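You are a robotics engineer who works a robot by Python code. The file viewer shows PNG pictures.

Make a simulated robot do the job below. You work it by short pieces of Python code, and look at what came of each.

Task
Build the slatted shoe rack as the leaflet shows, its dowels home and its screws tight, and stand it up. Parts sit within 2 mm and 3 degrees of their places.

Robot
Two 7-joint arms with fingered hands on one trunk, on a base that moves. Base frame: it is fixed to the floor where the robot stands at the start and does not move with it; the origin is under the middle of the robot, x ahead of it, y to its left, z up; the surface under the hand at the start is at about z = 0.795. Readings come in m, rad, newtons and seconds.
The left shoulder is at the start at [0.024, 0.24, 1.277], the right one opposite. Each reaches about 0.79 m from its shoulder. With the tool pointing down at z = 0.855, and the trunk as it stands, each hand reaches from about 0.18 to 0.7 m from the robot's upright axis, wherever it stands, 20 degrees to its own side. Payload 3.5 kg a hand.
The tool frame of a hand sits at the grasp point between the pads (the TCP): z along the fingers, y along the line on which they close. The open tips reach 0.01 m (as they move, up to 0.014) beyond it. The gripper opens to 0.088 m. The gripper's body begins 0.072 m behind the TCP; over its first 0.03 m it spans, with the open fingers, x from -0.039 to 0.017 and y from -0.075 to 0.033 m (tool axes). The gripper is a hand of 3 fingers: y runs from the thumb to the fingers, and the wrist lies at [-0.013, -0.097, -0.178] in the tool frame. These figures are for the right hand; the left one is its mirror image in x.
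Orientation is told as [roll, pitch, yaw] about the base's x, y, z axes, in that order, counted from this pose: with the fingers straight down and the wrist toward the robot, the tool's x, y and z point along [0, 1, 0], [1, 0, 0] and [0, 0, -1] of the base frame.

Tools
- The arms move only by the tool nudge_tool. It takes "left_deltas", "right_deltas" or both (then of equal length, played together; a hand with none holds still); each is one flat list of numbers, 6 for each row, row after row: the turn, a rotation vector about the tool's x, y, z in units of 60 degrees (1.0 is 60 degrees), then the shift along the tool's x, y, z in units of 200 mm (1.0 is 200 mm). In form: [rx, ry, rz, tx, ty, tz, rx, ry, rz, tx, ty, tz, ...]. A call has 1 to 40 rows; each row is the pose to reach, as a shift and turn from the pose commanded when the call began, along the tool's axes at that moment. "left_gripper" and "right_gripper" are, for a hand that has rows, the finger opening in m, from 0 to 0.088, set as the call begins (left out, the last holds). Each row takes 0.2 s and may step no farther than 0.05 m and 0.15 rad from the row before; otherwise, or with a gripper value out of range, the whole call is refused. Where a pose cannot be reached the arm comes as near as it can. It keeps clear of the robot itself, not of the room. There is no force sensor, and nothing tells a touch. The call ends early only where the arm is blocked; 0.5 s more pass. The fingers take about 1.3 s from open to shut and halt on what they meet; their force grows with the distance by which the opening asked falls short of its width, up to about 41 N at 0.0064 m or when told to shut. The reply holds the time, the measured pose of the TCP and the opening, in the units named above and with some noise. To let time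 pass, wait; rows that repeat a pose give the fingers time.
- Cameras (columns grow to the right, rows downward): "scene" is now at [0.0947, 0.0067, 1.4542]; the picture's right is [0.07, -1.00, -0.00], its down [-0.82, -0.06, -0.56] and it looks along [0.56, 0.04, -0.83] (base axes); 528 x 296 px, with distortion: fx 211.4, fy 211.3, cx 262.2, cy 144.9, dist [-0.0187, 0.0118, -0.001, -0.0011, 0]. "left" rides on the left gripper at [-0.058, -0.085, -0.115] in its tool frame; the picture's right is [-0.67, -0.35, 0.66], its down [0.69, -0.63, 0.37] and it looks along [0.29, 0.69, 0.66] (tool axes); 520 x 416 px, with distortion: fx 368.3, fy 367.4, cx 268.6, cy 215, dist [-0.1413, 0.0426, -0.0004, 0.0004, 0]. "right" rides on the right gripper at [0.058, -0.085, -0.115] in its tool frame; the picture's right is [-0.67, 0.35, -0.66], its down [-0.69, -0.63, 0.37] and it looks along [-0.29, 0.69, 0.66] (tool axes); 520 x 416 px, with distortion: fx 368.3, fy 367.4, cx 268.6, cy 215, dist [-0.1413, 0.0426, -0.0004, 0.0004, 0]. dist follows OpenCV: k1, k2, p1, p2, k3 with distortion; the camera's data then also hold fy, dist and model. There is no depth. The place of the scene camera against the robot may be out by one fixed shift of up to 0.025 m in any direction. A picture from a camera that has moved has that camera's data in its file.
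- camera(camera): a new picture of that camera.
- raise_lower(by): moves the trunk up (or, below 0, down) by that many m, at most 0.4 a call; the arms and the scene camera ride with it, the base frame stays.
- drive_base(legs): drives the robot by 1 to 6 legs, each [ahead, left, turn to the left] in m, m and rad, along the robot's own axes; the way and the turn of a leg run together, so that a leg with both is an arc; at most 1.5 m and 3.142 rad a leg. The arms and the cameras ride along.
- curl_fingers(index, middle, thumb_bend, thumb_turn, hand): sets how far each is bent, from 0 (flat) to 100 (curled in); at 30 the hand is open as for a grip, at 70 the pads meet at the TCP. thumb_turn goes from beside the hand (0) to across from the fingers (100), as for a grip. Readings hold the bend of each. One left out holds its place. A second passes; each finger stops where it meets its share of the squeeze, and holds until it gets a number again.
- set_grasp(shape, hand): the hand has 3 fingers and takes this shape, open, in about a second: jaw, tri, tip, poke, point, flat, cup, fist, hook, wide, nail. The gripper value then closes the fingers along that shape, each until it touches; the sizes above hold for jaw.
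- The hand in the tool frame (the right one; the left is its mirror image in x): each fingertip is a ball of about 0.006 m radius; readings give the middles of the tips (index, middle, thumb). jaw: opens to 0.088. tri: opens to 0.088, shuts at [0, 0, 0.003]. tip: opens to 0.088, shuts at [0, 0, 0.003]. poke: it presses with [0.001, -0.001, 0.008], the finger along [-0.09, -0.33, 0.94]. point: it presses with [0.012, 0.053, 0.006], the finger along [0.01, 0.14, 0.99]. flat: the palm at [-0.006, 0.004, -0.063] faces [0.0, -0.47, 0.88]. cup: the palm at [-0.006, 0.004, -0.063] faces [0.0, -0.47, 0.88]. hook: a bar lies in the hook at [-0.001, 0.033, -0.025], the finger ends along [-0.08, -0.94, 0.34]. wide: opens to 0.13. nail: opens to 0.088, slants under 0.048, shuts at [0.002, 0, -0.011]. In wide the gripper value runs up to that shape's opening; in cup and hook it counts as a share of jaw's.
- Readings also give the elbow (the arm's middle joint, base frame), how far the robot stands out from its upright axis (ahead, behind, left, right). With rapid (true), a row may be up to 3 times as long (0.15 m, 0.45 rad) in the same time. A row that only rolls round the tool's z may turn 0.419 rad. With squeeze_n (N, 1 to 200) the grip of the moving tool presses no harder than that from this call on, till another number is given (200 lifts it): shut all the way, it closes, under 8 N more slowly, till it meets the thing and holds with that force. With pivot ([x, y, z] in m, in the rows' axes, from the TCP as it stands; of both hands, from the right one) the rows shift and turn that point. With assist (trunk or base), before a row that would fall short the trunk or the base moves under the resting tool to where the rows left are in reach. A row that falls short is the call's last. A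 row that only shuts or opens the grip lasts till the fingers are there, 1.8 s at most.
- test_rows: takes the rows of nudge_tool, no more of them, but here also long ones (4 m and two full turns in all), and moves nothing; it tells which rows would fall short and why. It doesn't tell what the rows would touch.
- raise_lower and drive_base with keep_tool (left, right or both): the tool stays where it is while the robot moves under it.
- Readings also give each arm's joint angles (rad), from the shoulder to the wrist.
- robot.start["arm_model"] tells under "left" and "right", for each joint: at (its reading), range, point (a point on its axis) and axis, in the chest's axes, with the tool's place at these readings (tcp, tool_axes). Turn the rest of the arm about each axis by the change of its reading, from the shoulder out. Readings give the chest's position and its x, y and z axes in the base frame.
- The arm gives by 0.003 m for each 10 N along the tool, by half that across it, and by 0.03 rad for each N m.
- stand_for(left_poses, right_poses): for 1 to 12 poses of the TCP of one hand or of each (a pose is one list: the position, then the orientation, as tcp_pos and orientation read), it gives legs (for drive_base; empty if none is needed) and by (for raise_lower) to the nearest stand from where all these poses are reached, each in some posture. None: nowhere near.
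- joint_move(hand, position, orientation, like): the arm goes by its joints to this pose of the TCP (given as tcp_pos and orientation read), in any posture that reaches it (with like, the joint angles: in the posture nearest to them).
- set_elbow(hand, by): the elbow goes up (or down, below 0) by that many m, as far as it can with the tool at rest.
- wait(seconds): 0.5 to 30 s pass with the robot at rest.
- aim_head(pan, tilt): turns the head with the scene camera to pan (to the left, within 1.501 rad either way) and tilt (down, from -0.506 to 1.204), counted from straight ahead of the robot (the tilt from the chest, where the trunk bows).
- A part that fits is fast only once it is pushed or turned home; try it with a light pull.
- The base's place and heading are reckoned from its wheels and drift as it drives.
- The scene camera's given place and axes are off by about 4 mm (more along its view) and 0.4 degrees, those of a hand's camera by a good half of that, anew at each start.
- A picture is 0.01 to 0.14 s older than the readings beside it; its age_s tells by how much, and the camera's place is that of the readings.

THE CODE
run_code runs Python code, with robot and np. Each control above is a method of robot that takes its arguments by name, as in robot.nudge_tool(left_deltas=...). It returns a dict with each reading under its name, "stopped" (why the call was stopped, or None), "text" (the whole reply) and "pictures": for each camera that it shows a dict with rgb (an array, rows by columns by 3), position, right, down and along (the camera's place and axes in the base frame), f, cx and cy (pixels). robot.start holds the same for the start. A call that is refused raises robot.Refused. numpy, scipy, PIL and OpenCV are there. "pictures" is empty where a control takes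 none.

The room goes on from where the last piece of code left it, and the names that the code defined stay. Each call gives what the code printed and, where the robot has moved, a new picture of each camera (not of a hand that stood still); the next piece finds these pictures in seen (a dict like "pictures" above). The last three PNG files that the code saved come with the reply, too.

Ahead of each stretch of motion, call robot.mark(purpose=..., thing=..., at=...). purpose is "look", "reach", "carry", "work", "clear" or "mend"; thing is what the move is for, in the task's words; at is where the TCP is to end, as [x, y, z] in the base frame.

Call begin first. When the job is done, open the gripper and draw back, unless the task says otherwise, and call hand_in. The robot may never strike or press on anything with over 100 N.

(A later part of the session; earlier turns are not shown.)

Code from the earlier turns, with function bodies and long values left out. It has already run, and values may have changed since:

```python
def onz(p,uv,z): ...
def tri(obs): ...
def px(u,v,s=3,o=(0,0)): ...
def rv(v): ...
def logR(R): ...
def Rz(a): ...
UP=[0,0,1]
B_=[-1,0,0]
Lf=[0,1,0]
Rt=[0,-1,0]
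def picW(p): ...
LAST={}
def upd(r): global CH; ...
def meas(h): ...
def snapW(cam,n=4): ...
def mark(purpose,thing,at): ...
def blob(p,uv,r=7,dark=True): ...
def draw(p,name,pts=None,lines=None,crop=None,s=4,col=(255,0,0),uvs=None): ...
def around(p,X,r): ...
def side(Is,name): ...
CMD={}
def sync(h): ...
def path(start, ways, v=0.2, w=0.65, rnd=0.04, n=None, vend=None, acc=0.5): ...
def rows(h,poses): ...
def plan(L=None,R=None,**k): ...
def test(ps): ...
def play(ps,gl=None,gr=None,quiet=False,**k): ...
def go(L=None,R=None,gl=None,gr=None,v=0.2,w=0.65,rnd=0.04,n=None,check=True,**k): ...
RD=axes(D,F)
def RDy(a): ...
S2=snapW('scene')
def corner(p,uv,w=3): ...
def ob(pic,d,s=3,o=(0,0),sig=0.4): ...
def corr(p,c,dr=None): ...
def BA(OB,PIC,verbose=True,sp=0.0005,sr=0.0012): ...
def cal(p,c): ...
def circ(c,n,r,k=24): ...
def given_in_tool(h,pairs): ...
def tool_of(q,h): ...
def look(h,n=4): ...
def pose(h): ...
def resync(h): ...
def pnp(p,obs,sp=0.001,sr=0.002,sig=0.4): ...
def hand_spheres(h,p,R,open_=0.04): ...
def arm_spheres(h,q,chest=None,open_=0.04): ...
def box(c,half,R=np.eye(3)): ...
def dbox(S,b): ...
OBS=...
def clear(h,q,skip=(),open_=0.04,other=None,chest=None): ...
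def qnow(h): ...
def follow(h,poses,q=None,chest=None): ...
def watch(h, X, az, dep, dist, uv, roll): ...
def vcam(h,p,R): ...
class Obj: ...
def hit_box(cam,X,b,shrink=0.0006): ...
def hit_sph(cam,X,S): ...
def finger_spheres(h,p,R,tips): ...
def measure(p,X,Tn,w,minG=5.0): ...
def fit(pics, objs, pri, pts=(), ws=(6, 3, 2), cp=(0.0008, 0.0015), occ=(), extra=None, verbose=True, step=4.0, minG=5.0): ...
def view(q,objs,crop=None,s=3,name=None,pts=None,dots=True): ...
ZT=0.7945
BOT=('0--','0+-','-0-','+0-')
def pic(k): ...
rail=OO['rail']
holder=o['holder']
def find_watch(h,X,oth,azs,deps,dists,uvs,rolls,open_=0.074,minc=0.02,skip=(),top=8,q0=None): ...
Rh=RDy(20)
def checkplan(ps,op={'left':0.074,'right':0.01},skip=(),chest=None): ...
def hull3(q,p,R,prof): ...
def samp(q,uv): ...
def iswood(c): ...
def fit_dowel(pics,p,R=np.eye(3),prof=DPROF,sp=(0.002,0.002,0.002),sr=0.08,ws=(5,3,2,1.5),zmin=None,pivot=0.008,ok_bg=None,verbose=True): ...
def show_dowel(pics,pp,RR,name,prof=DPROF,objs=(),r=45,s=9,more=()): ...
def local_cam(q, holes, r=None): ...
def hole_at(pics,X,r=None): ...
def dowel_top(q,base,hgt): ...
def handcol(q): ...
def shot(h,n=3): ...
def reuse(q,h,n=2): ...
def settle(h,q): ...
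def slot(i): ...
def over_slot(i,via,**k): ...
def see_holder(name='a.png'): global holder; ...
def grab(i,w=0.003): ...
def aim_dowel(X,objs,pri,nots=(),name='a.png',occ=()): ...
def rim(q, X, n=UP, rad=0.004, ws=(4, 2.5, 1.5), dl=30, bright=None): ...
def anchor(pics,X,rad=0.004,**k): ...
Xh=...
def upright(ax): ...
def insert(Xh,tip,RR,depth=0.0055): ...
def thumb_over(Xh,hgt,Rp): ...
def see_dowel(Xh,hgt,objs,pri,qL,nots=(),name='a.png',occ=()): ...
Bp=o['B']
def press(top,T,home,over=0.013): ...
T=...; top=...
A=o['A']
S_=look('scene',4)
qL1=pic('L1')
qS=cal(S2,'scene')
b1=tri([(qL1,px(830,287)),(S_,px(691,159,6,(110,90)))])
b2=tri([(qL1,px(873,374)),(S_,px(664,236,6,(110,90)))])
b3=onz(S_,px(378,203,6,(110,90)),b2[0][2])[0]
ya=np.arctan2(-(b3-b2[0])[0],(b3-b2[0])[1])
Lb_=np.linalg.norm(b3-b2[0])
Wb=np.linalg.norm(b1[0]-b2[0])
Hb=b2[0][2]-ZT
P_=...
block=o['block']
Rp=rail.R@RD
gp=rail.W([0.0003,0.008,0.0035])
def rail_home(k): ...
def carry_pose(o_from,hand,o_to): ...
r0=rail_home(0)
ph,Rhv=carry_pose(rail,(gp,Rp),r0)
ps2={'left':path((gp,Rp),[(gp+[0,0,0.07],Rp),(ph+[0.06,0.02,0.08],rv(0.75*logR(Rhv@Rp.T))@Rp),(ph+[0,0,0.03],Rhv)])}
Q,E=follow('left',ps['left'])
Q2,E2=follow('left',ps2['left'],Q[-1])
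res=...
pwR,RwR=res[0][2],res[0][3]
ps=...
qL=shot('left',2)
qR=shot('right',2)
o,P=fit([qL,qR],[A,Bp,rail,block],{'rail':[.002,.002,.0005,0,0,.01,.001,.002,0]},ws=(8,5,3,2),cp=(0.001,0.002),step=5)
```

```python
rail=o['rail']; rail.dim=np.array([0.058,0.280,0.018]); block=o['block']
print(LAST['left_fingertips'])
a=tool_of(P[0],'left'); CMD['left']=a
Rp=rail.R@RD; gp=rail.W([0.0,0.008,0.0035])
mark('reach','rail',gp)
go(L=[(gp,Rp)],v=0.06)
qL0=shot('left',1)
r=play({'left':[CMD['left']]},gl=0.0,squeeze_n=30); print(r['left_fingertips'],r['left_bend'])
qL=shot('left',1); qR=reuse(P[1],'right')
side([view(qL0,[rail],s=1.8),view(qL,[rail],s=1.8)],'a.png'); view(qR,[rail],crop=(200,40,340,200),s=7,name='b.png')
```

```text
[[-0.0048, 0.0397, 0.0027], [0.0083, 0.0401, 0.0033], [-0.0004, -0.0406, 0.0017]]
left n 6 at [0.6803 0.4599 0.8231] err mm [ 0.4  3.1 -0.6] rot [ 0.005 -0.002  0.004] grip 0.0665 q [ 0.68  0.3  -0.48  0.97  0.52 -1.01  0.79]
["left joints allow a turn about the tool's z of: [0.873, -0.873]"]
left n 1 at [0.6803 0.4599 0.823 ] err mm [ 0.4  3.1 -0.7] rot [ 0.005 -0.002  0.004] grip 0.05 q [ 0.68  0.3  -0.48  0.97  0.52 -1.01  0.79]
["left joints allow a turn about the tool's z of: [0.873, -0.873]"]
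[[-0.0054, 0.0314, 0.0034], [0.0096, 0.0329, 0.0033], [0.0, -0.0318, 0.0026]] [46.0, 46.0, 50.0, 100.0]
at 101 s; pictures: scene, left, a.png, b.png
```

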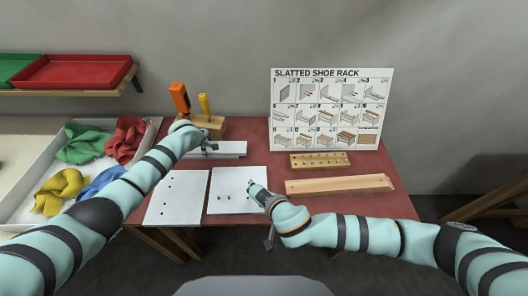

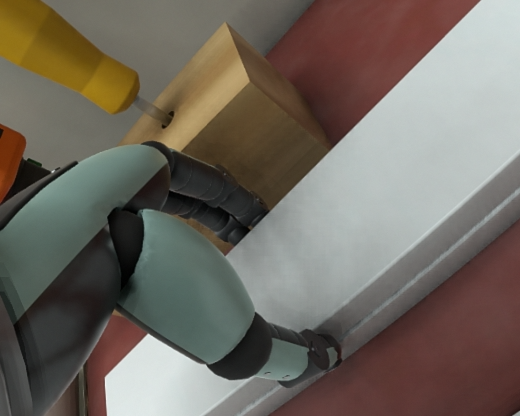

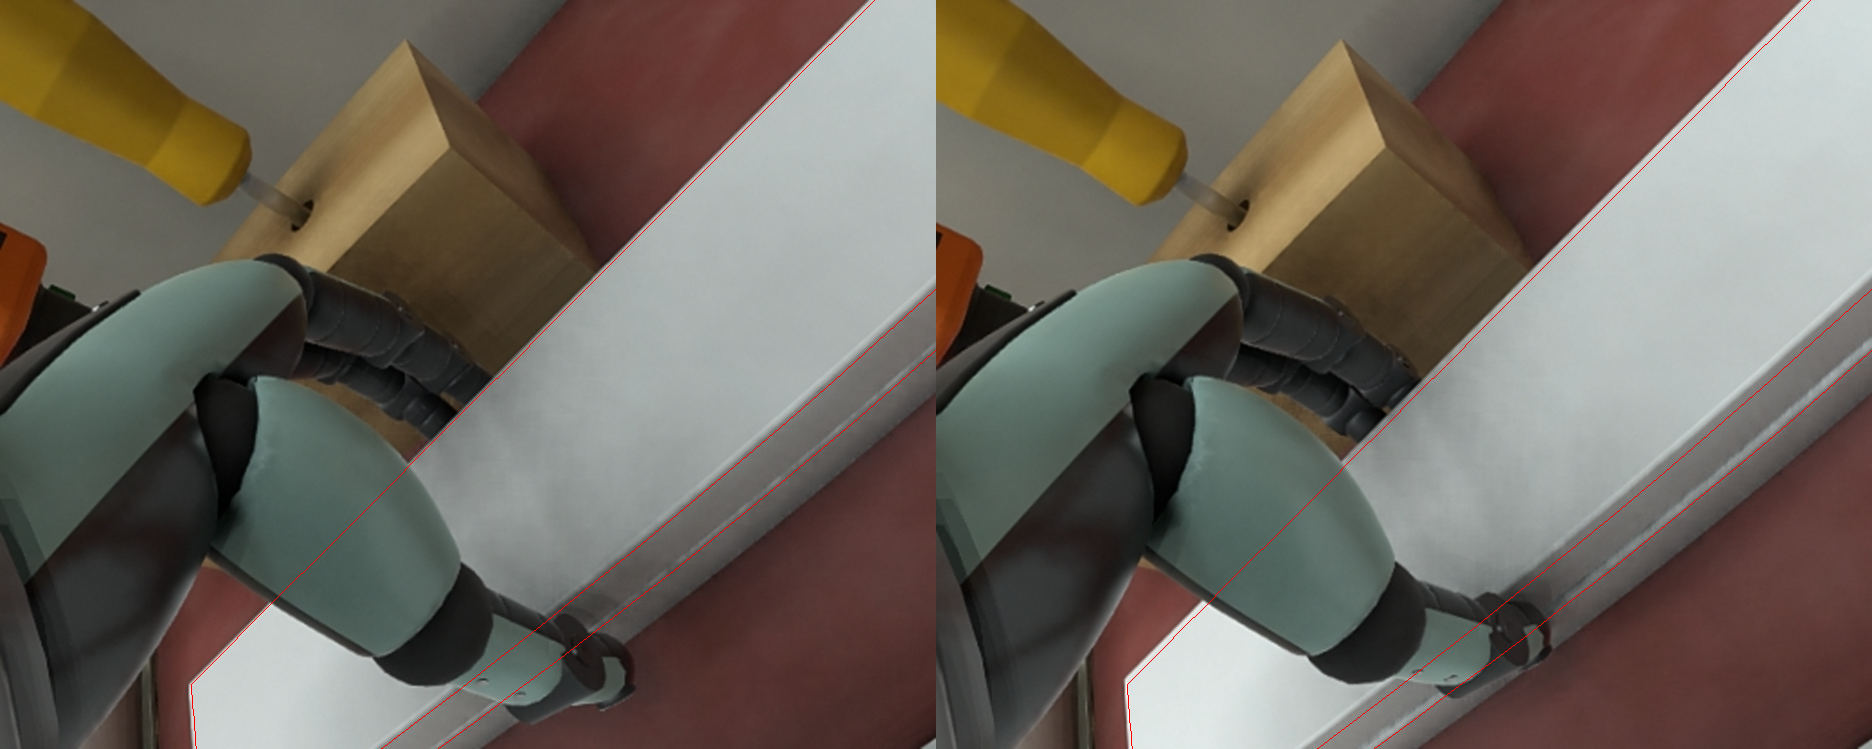

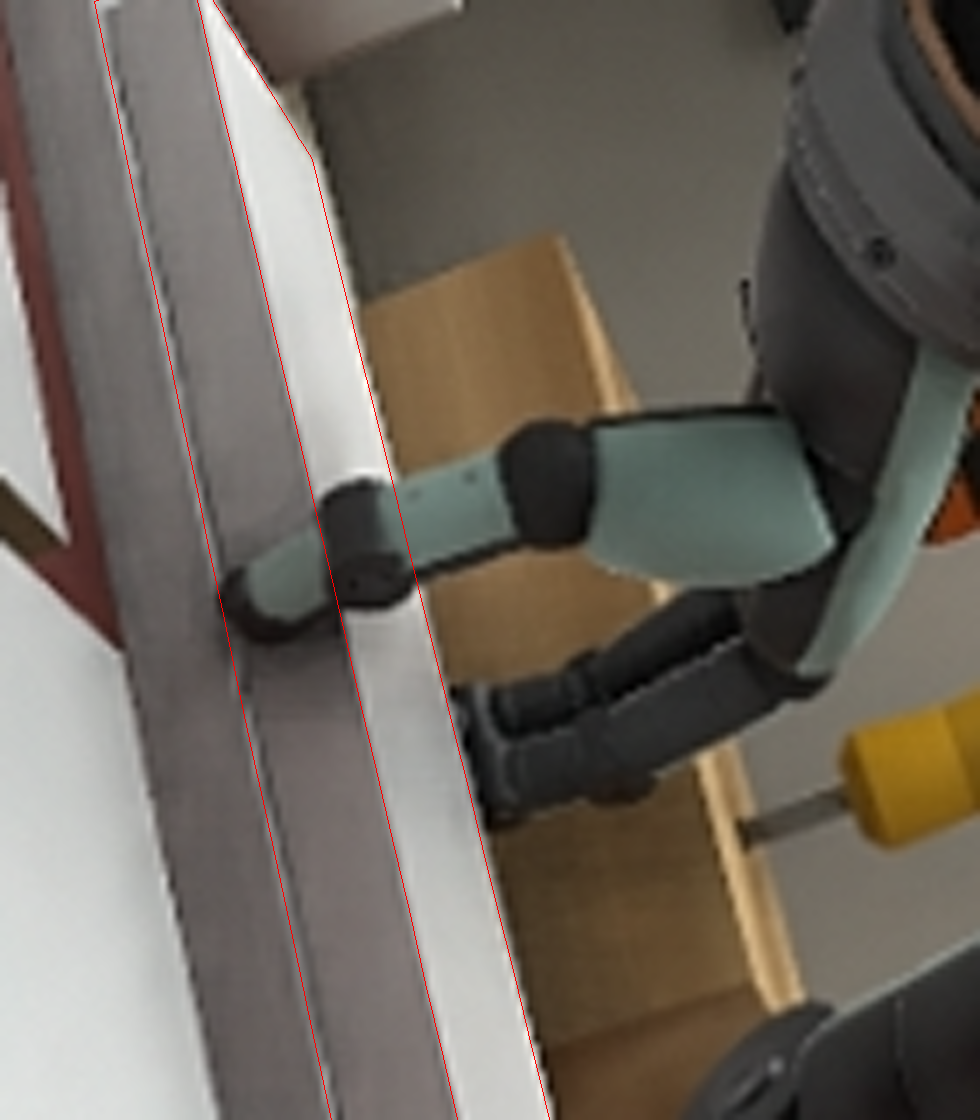

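```python
def obj_spheres(o,n=12):
    k=int(np.argmax(o.dim)); j=int(np.argsort(o.dim)[1]); r=o.dim.min()/2*1.3; S=[]
    for s in np.linspace(-1,1,n):
        for t in np.linspace(-1,1,max(2,int(np.ceil(o.dim[j]/o.dim.min()/1.2)))):
            x=np.zeros(3); x[k]=s*(o.dim[k]/2-r*.6); x[j]=t*(o.dim[j]/2-r*.6); S.append(np.r_[o.W(x),r])
    return np.array(S)
def held(o,hand_from,hand_to):
    k=o.copy(); Q=hand_to[1]@hand_from[1].T; k.p=hand_to[0]+Q@(o.p-hand_from[0]); k.R=Q@o.R; return k
def checkheld(o,h,ps,skip=()):
    oh='left' if h=='right' else 'right'; Qo=follow(oh,ps[oh])[0] if oh in ps else [qnow(oh)]*len(ps[h]); out=[]
    for pz,qo in zip(ps[h],Qo):
        S=obj_spheres(held(o,CMD[h],pz)); d={k:dbox(S,b).min() for k,b in OBS.items() if k not in skip}; So=arm_spheres(oh,qo,open_=0.02)
        d['other']=(np.linalg.norm(S[:,None,:3]-So[None,:,:3],axis=2)-S[:,None,3]-So[None,:,3]).min(); k=min(d,key=d.get); out.append((int(d[k]*1e3),k[:2]))
    print('held',out)
mark('carry','rail',ph+[0,0,0.028])
h_old=CMD['left']; r=go(L=[(gp+[0,0,0.055],Rp)],v=0.1); print(r['left_fingertips'])
qL=shot('left',2); qR=reuse(P[1],'right'); qR['not']={('A','h0'),('A','h1')}
rl=held(rail,h_old,CMD['left'])
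o,P=fit([qL,qR],[A,block,rl],{'rail':[.002,.002,.002,.02,.02,.02,0,0,0]},ws=(8,5,3,2),cp=(0.001,0.002),step=5); rl=o['rail']
side([view(q,o,s=1.8) for q in P],'a.png'); a=settle('left',P[0])
r0=rail_home(0); ph,Rhv=carry_pose(rl,CMD['left'],r0); print(ph)
Rp=CMD['left'][1]; dR=logR(Rhv@Rp.T)
ps=plan(L=[(CMD['left'][0]+[-0.07,-0.01,0.09],rv(0.3*dR)@Rp),(ph+[0.01,0.01,0.075],rv(0.9*dR)@Rp),(ph+[0,0,0.028],Rhv)],w=0.55,rnd=0.06)
checkplan(ps,op={'left':0.058,'right':0.016}); checkheld(rl,'left',ps)
```

```text
left n 6 at [0.6793 0.4593 0.8787] err mm [-0.6  2.5 -0. ] rot [ 0.005 -0.002  0.004] grip 0.0437 q [ 0.66  0.34 -0.42  1.19  0.6  -1.25  0.84]
["left joints allow a turn about the tool's z of: [1.222, -1.222]"]
[[-0.0047, 0.0309, 0.0031], [0.0101, 0.0318, 0.0033], [0.0003, -0.0321, 0.0029]]
n 487 rms px 0.24
  rail p [0.6803 0.4502 0.8753] z-axis [-0.0129 -0.0433  0.999 ] x-axis [0.9999 0.0027 0.013 ] dim [ 58. 280.  18.] | d [  0.4   1.3   0.   43.3 -13.    3.1] sd [0.2 0.6 0.1 1.2 2.1 2.2 0.  0.  0. ]
  cam left [-0.8 -0.5  0.1 -2.6  3.6  1.3]
  cam right [-0.1  0.1  0.3  0.2 -0.  -0.5]
left true-cmd mm [-1.4  0.2  0.8] mrad [1.9 2.7 4.8]
[0.4773 0.3756 0.9586]
left ik err 0.0 max dq [0.04 0.03 0.05 0.13 0.17 0.08 0.03] end [ 0.32  0.89 -1.17  2.14 -0.94 -0.78  0.46] [(31, 'bl'), (41, 'bl'), (59, 'bl'), (74, 'Y'), (88, 'Y'), (103, 'Y'), (102, 'ot'), (101, 'ot'), (100, 'ot'), (101, 'ot'), (105, 'ot'), (110, 'ot'), (116, 'ot'), (113, 'ot'), (107, 'ot'), (100, 'ot'), (93, 'ot'), (89, 'ot'), (77, 'ot'), (58, 'ot'), (44, 'ot'), (40, 'ot')]
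every row is in reach
held [(29, 'bl'), (33, 'ra'), (40, 'ra'), (49, 'ra'), (58, 'ra'), (69, 'A'), (68, 'ot'), (59, 'ot'), (53, 'ot'), (49, 'ot'), (45, 'ot'), (40, 'ot'), (33, 'ot'), (29, 'ot'), (27, 'ot'), (27, 'ot'), (29, 'ot'), (32, 'ot'), (36, 'ot'), (40, 'ot'), (27, 'A'), (22, 'A')]
at 103 s; pictures: scene, left, a.png
```

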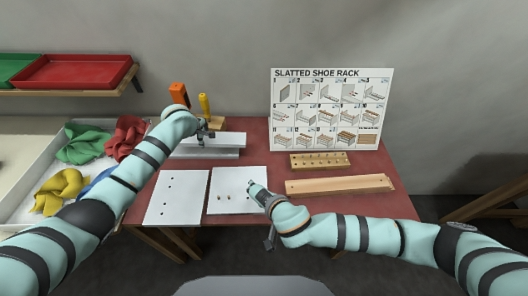

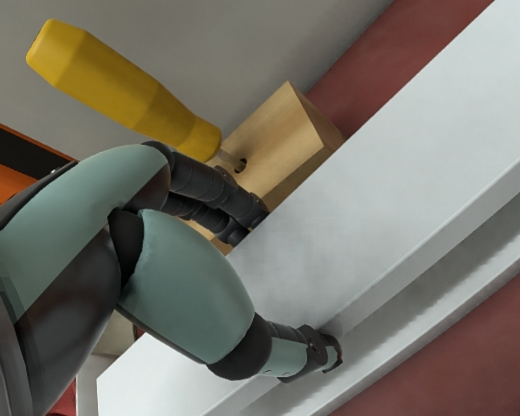

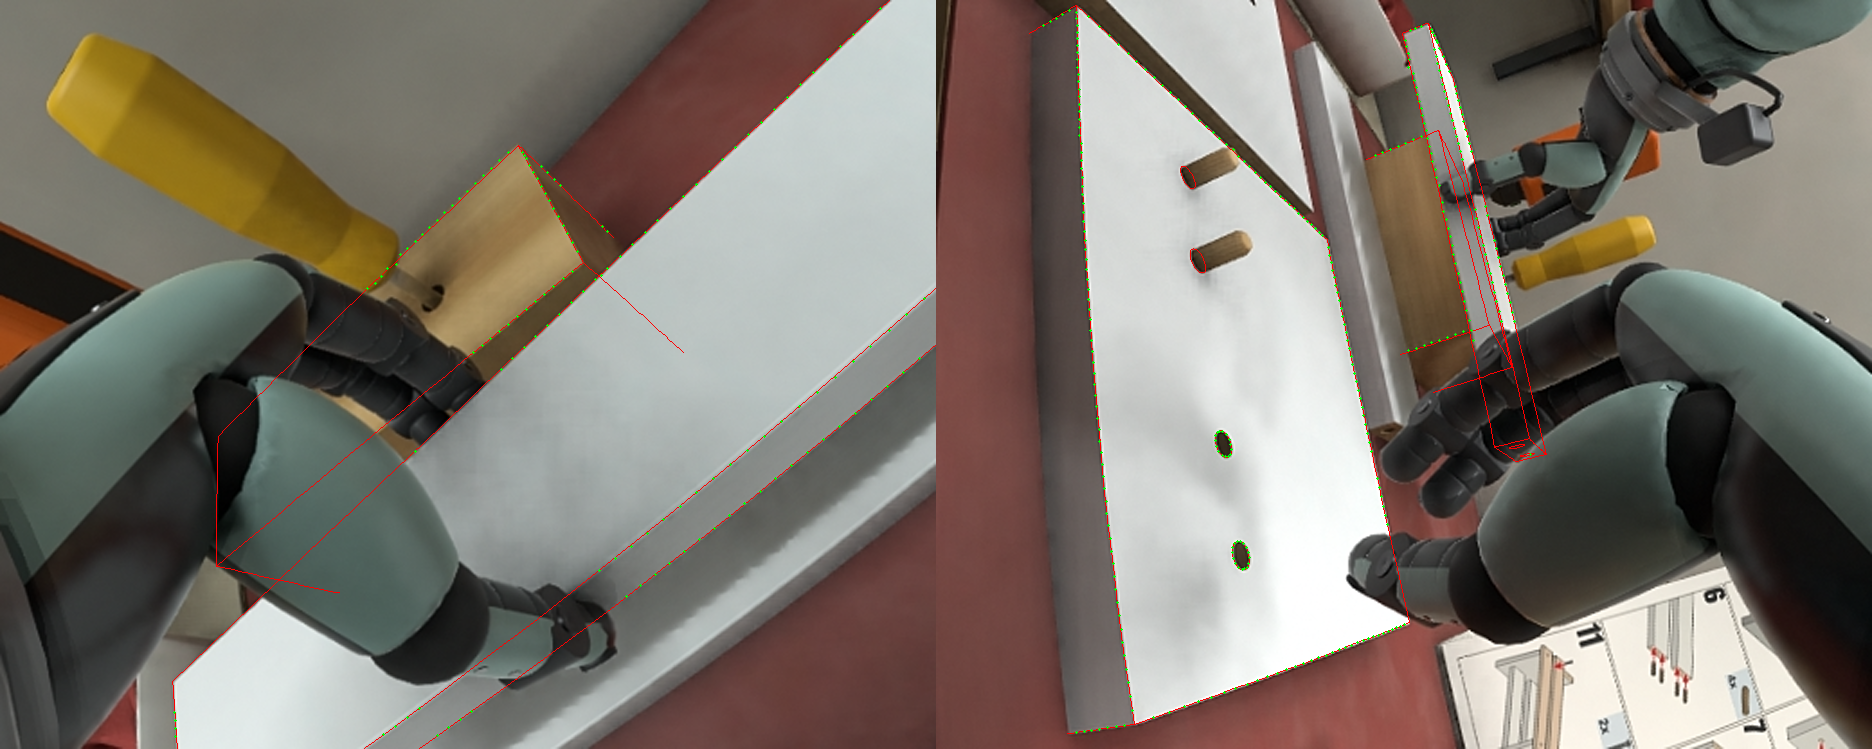

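```python
qL=reuse(P[0],'left',1); qR=reuse(P[1],'right',1); qR['not']={('A','h0'),('A','h1')}
o,P=fit([qL,qR],[A,block,rl],{'rail':[.002,.002,.002,.03,.02,.02,0,0,0]},ws=(8,5,3,2),cp=(0.0005,0.001),step=5); rl=o['rail']
print(LAST['clock'],LAST['left_bend'])
```

```text
n 485 rms px 0.22
  rail p [0.6804 0.4502 0.8753] z-axis [-0.0125 -0.0433  0.999 ] x-axis [0.9999 0.0024 0.0126] dim [ 58. 280.  18.] | d [ 0.1  0.1  0.   0.   0.4 -0.2] sd [0.2 0.5 0.1 1.2 2.  1.7 0.  0.  0. ]
  cam left [-0.2 -0.1  0.  -0.6  0.7  0.3]
  cam right [-0.   0.  -0.   0.   0.1 -0. ]
103.0 [47.0, 46.0, 55.0, 100.0]
at 103 s; pictures: none, as the robot has not moved
```

```python
rn=held(rail,h_old,CMD['left']); rn.p=rl.p.copy(); h1=CMD['left']
ph,Rhv=carry_pose(rn,h1,r0); dR=logR(Rhv@Rp.T)
ps=plan(L=[(h1[0]+[-0.07,0.0,0.09],rv(0.3*dR)@Rp),(ph+[0.01,0.02,0.075],rv(0.9*dR)@Rp),(ph+[0,0,0.028],Rhv)],w=0.55,rnd=0.06)
r=play(ps); print(r['left_fingertips'],r['left_bend'])
qL=shot('left',2); qR=reuse(P[1],'right'); qR['not']={('A','h0'),('A','h1')}; qS=look('scene',3); qS['cam']='scene'
rl=held(rn,h1,CMD['left'])
side([view(q,[A,rl],s=1.8) for q in (qL,qR)],'a.png')
```

```text
left n 22 at [0.4775 0.3775 0.9836] err mm [ 0.5  1.8 -2.8] rot [-0.002 -0.007  0.003] grip 0.0436 q [ 0.29  0.87 -1.15  2.1  -1.08 -0.75  0.52]
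["left joints allow a turn about the tool's z of: [3.142, -1.92]"]
[[-0.0047, 0.0309, 0.0031], [0.0084, 0.0323, 0.0024], [0.0003, -0.0321, 0.0029]] [47.0, 46.0, 55.0, 100.0]
at 108 s; pictures: scene, left, a.png
```

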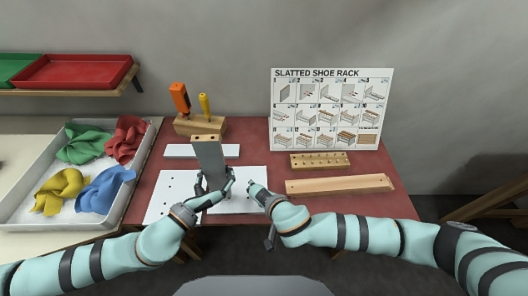

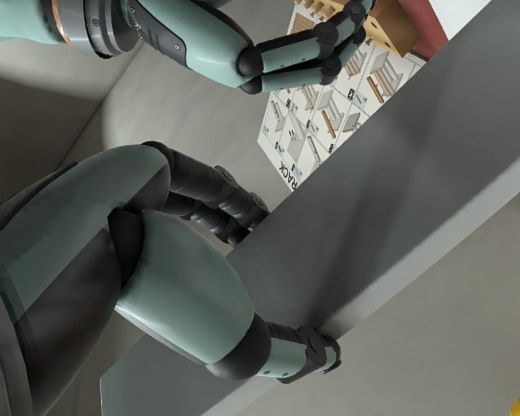

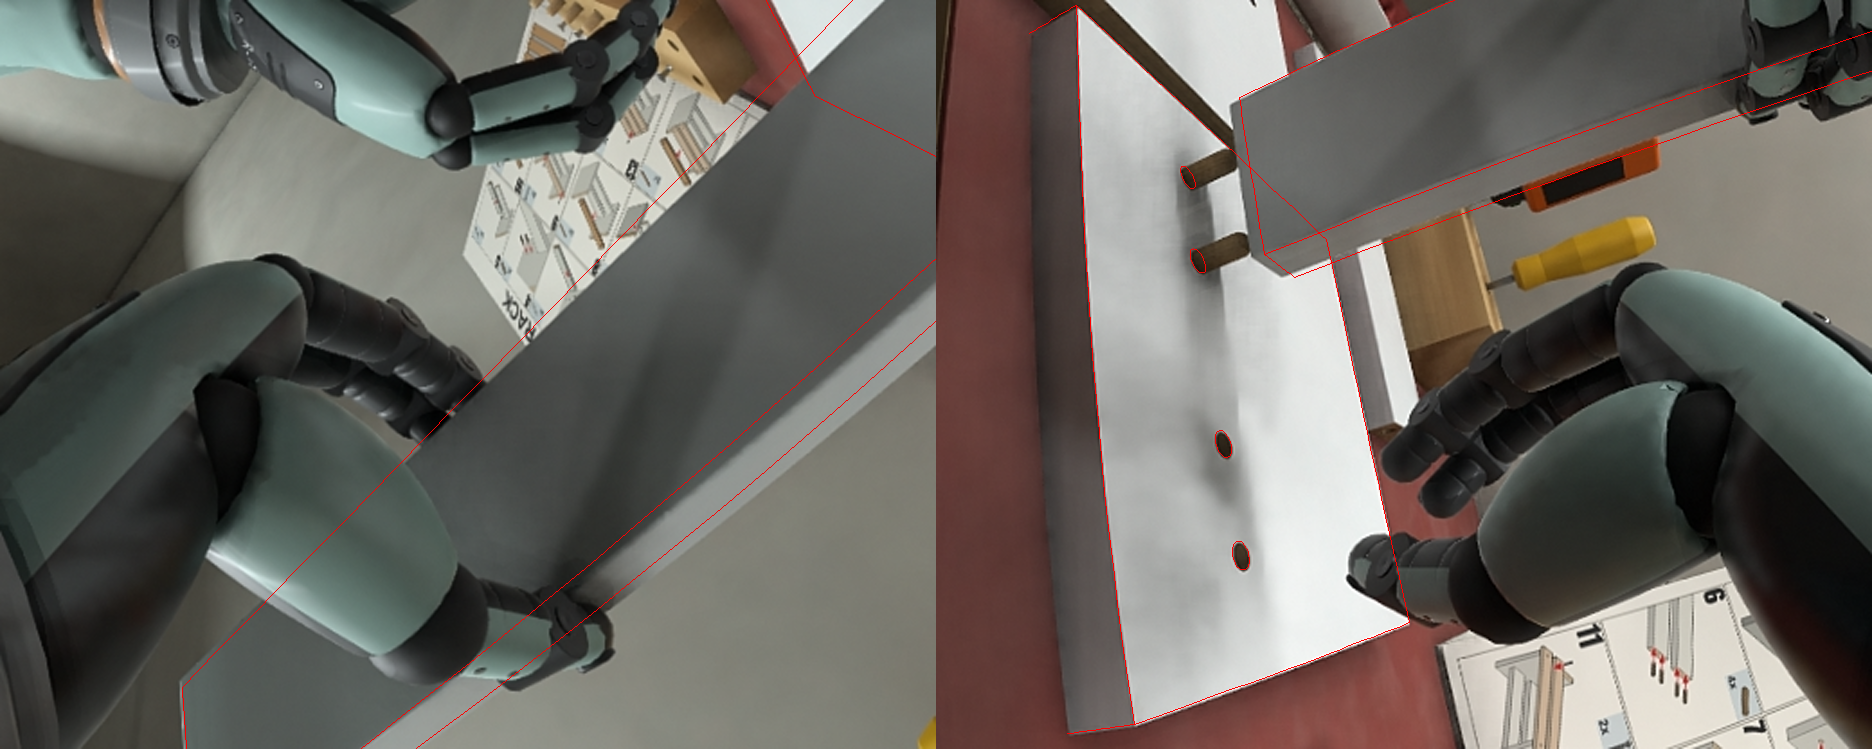

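```python
rl0=rl.copy(); rl0.R=rv([0,-0.025,0])@rl0.R; rl0.p=rl0.p+[0,0,-0.003]
qS['S']=np.concatenate([arm_spheres(h,qnow(h),open_=0.06) for h in('left','right')]); qL['cp']=(0.002,0.004); qS['cp']=(0.002,0.002)
dws=[Obj('d',A.hole(i)+[0,0,0.003],np.eye(3),[0.008,0.001,0.030],kind='cyl') for i in(0,1)]
o,P=fit([qL,qR,qS],[A,Bp,rl0],{'rail':[.004,.004,.004,.03,.03,.03,0,0,0]},ws=(9,6,4,2.5,2),cp=(0.0005,0.001),step=4,minG=3,occ=dws); rl=o['rail']
side([view(q,o,s=1.8) for q in P[:2]],'a.png'); view(P[2],o,crop=(150,120,290,240),s=7,name='b.png'); view(P[1],o,crop=(120,20,260,180),s=7,name='c.png')
a=settle('left',P[0])
print([((rl.hole(k)-A.hole(j))*1e3).round(1) for k,j in((0,0),(1,1))],logR(rl.R@r0.R.T))
```

```text
n 636 rms px 0.22
  rail p [0.4821 0.3772 0.9726] z-axis [-0.9982 -0.0468 -0.0365] x-axis [ 0.0475 -0.9987 -0.0161] dim [ 58. 280.  18.] | d [  0.7   3.2  -4.   17.3 -10.8  15.4] sd [0.4 0.3 0.2 1.7 2.2 3.6 0.  0.  0. ]
  cam left [-0.9  3.8  0.9  2.4 -1.4 10.7]
  cam right [-0.1 -0.2 -0.   0.8  0.2  0.3]
  cam scene [-4.8 -0.6  3.3  1.   5.3 -5.1]
left true-cmd mm [ 1.2  2.7 -2. ] mrad [  6.9 -13.8   5.5]
[array([ 5.5,  5.7, 20.9]), array([ 6. ,  5.7, 20.4])] [ 0.0175 -0.0358  0.0152]
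at 108 s; pictures: a.png, b.png, c.png
```

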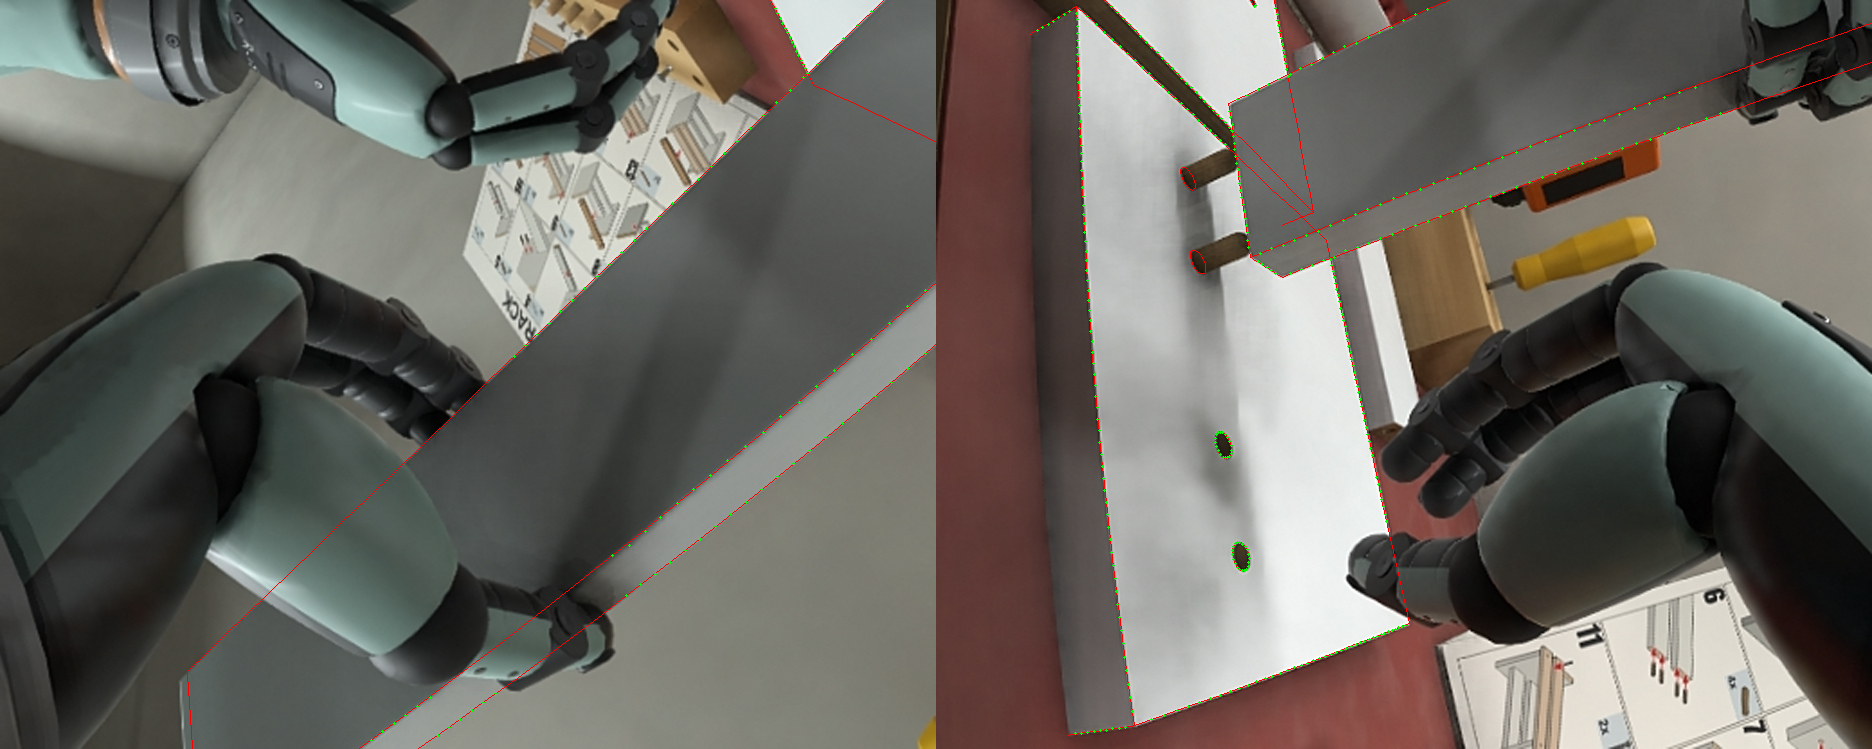

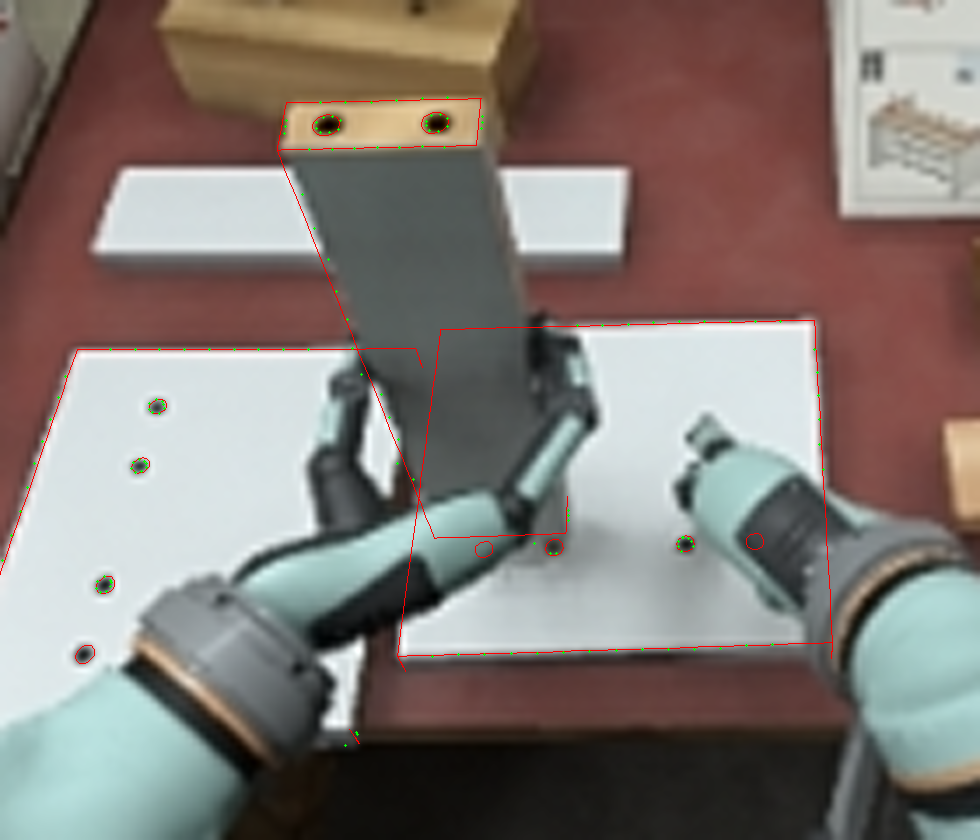

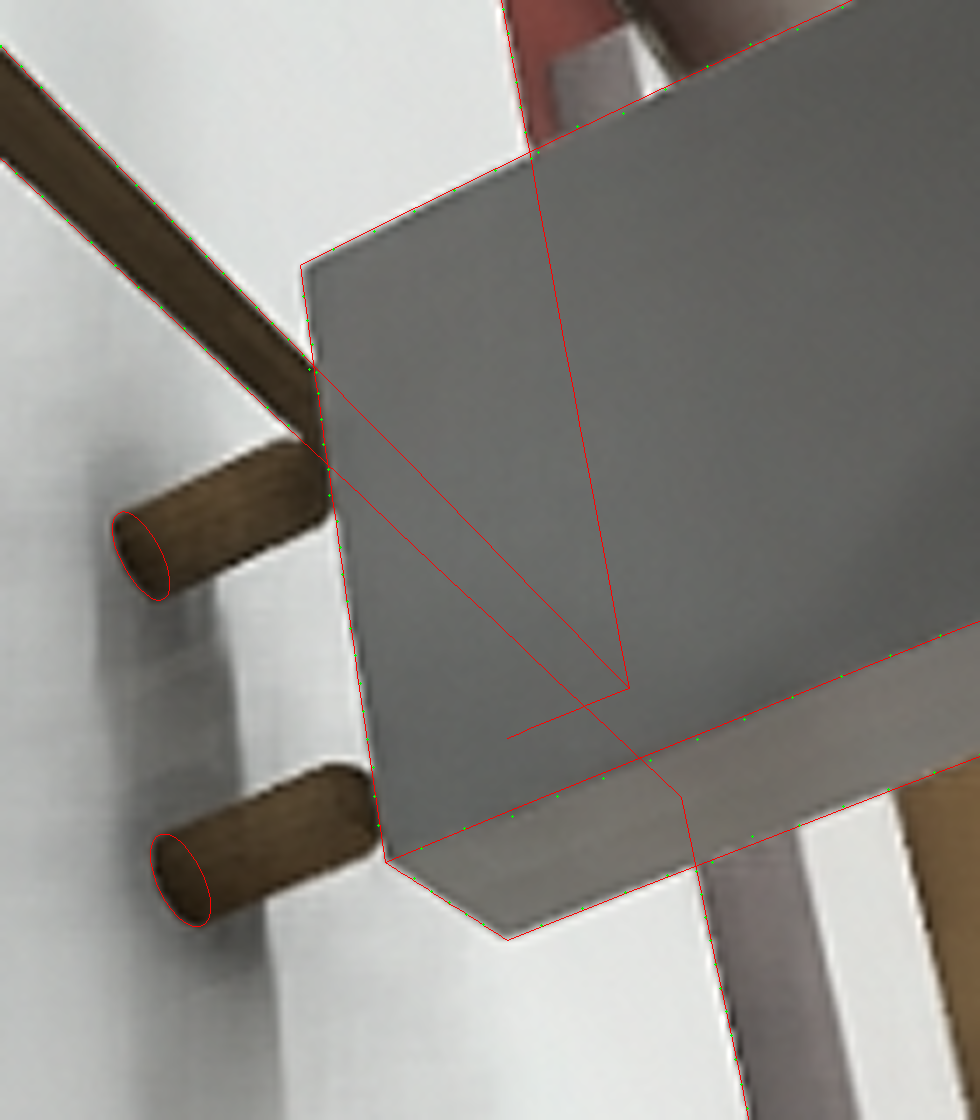

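```python
side([draw(qL0,None,crop=(420,150,520,250),s=8),draw(qL,None,crop=(420,150,520,250),s=8)],'a.png')
side([draw(qL,None,crop=(85,340,165,416),s=8),draw(qR,None,crop=(150,110,230,170),s=12)],'b.png')
print(np.linalg.norm(qL0['position']-rail.W([-0.029,-0.05,0.009])))
```

```text
0.12131056231379791
at 108 s; pictures: a.png, b.png
```

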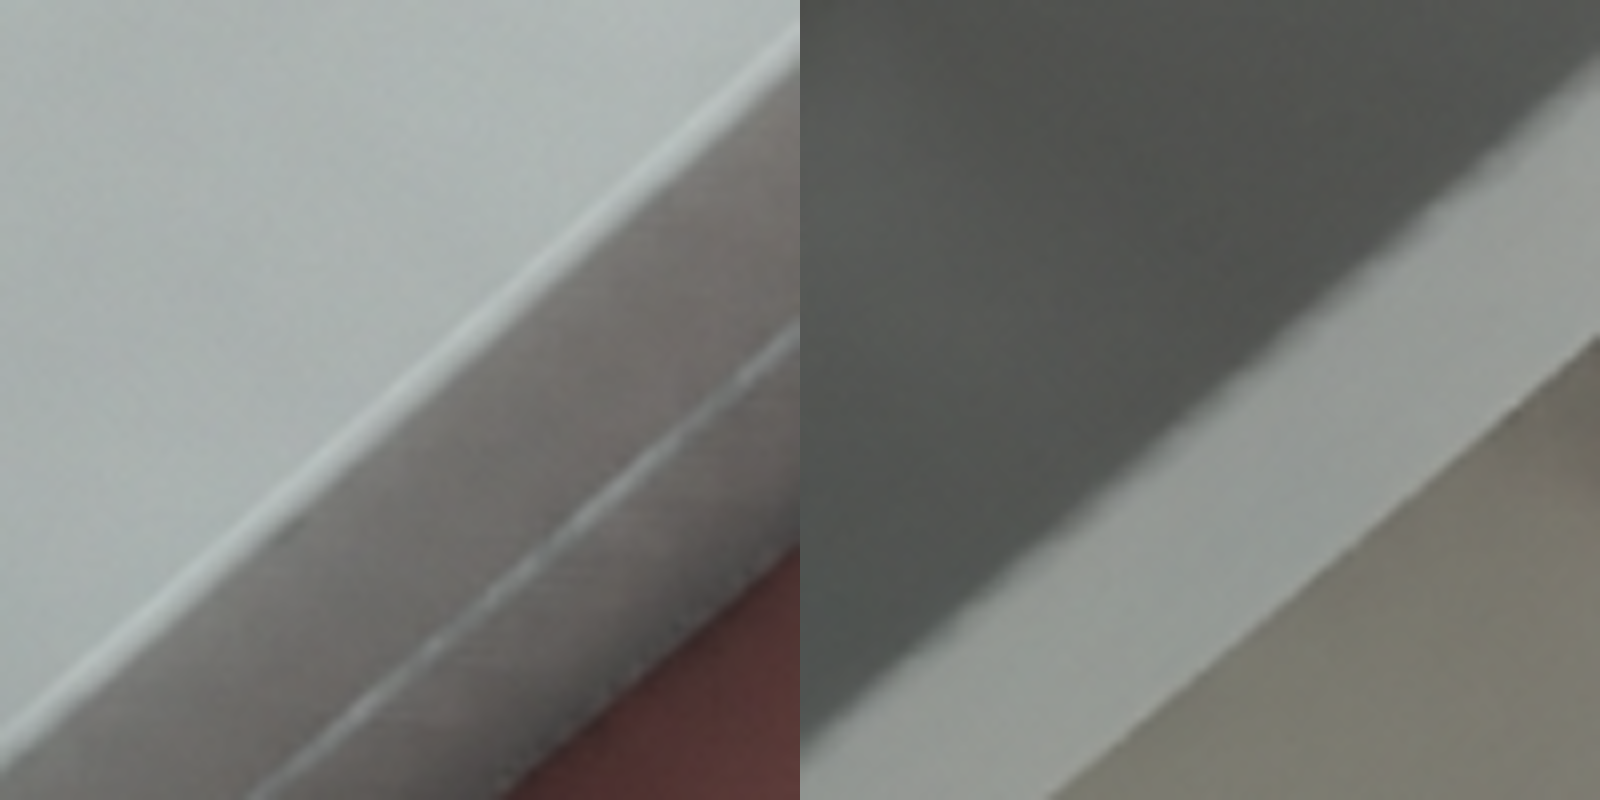

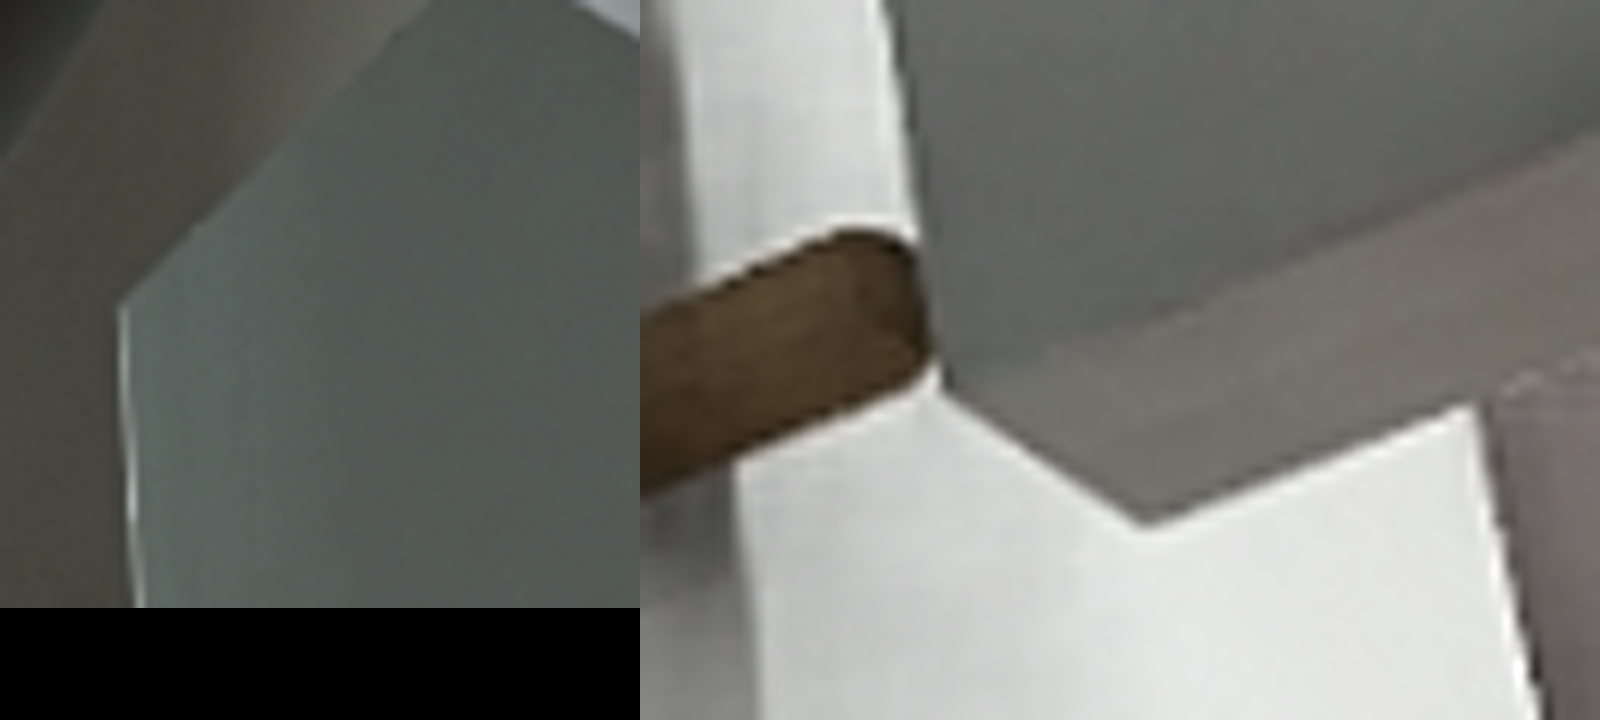

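```python
qL['cp']=(0.001,0.002); qS['cp']=(0.0012,0.0012)
for pics_ in([qL,qR,qS],[qL,qR],[qR,qS]):
    o,P=fit(pics_,[A,Bp,holder,rl],{'rail':[.004,.004,.004,.03,.03,.03,.0015,.001,.001]},ws=(6,4,2.5,2),cp=(0.0005,0.001),step=4,minG=3,occ=dws); r_=o['rail']
    print([((r_.hole(k)-A.hole(j))*1e3).round(1) for k,j in((0,0),(1,1))],logR(r_.R@r0.R.T))
    if len(pics_)==3: o3,P3=o,P
side([view(q,o3,s=1.8) for q in P3[:2]],'a.png'); view(P3[2],o3,crop=(150,120,290,240),s=7,name='b.png')
```

```text
n 710 rms px 0.22
  rail p [0.4797 0.3748 0.9738] z-axis [-0.9987 -0.0432 -0.026 ] x-axis [ 0.0435 -0.999  -0.0123] dim [ 56.9 278.6  17.4] | d [-2.3 -2.4  1.1 -4.3 10.3 -3.8] sd [0.3 0.2 0.3 1.2 1.7 2.8 0.2 0.5 0.2]
  cam left [-0.7 -0.2  2.7  3.2 -0.9  0.8]
  cam right [-0.1 -0.2 -0.   0.8  0.1  0.4]
  cam scene [-1.4 -0.1  2.6  1.4  2.  -2.9]
[array([ 1.7,  2.7, 22.6]), array([ 2.1,  2.7, 22.2])] [ 0.0132 -0.0255  0.0114]
n 524 rms px 0.17
  rail p [0.4798 0.3753 0.9736] z-axis [-0.9987 -0.044  -0.0274] x-axis [ 0.0442 -0.999  -0.0098] dim [ 57.  278.7  17.5] | d [-2.2 -1.9  1.  -6.6  8.8 -3.1] sd [0.4 0.3 0.3 1.4 2.  2.9 0.2 0.7 0.2]
  cam left [-0.6  0.3  2.2  3.4 -1.2 -0.5]
  cam right [-0.1 -0.2 -0.1  0.7  0.2  0.1]
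[array([ 2.1,  2.9, 22.4]), array([ 2.5,  2.9, 22.1])] [ 0.0109 -0.027   0.0121]
n 574 rms px 0.21
  rail p [0.4784 0.3737 0.9751] z-axis [-0.9982 -0.0509 -0.0322] x-axis [ 0.0514 -0.9986 -0.0156] dim [ 56.3 280.8  17.3] | d [-3.7 -3.4  2.4 -0.7  4.2  4. ] sd [0.9 0.7 0.7 2.7 4.  6.4 0.4 0.9 0.3]
  cam right [-0.1 -0.2 -0.   0.8  0.1  0.3]
  cam scene [-1.   0.1  2.9  1.5  1.6 -2.7]
[array([ 1.1,  2.2, 22.9]), array([ 1.8,  2.2, 22.4])] [ 0.0169 -0.0315  0.0192]
at 108 s; pictures: a.png, b.png
```

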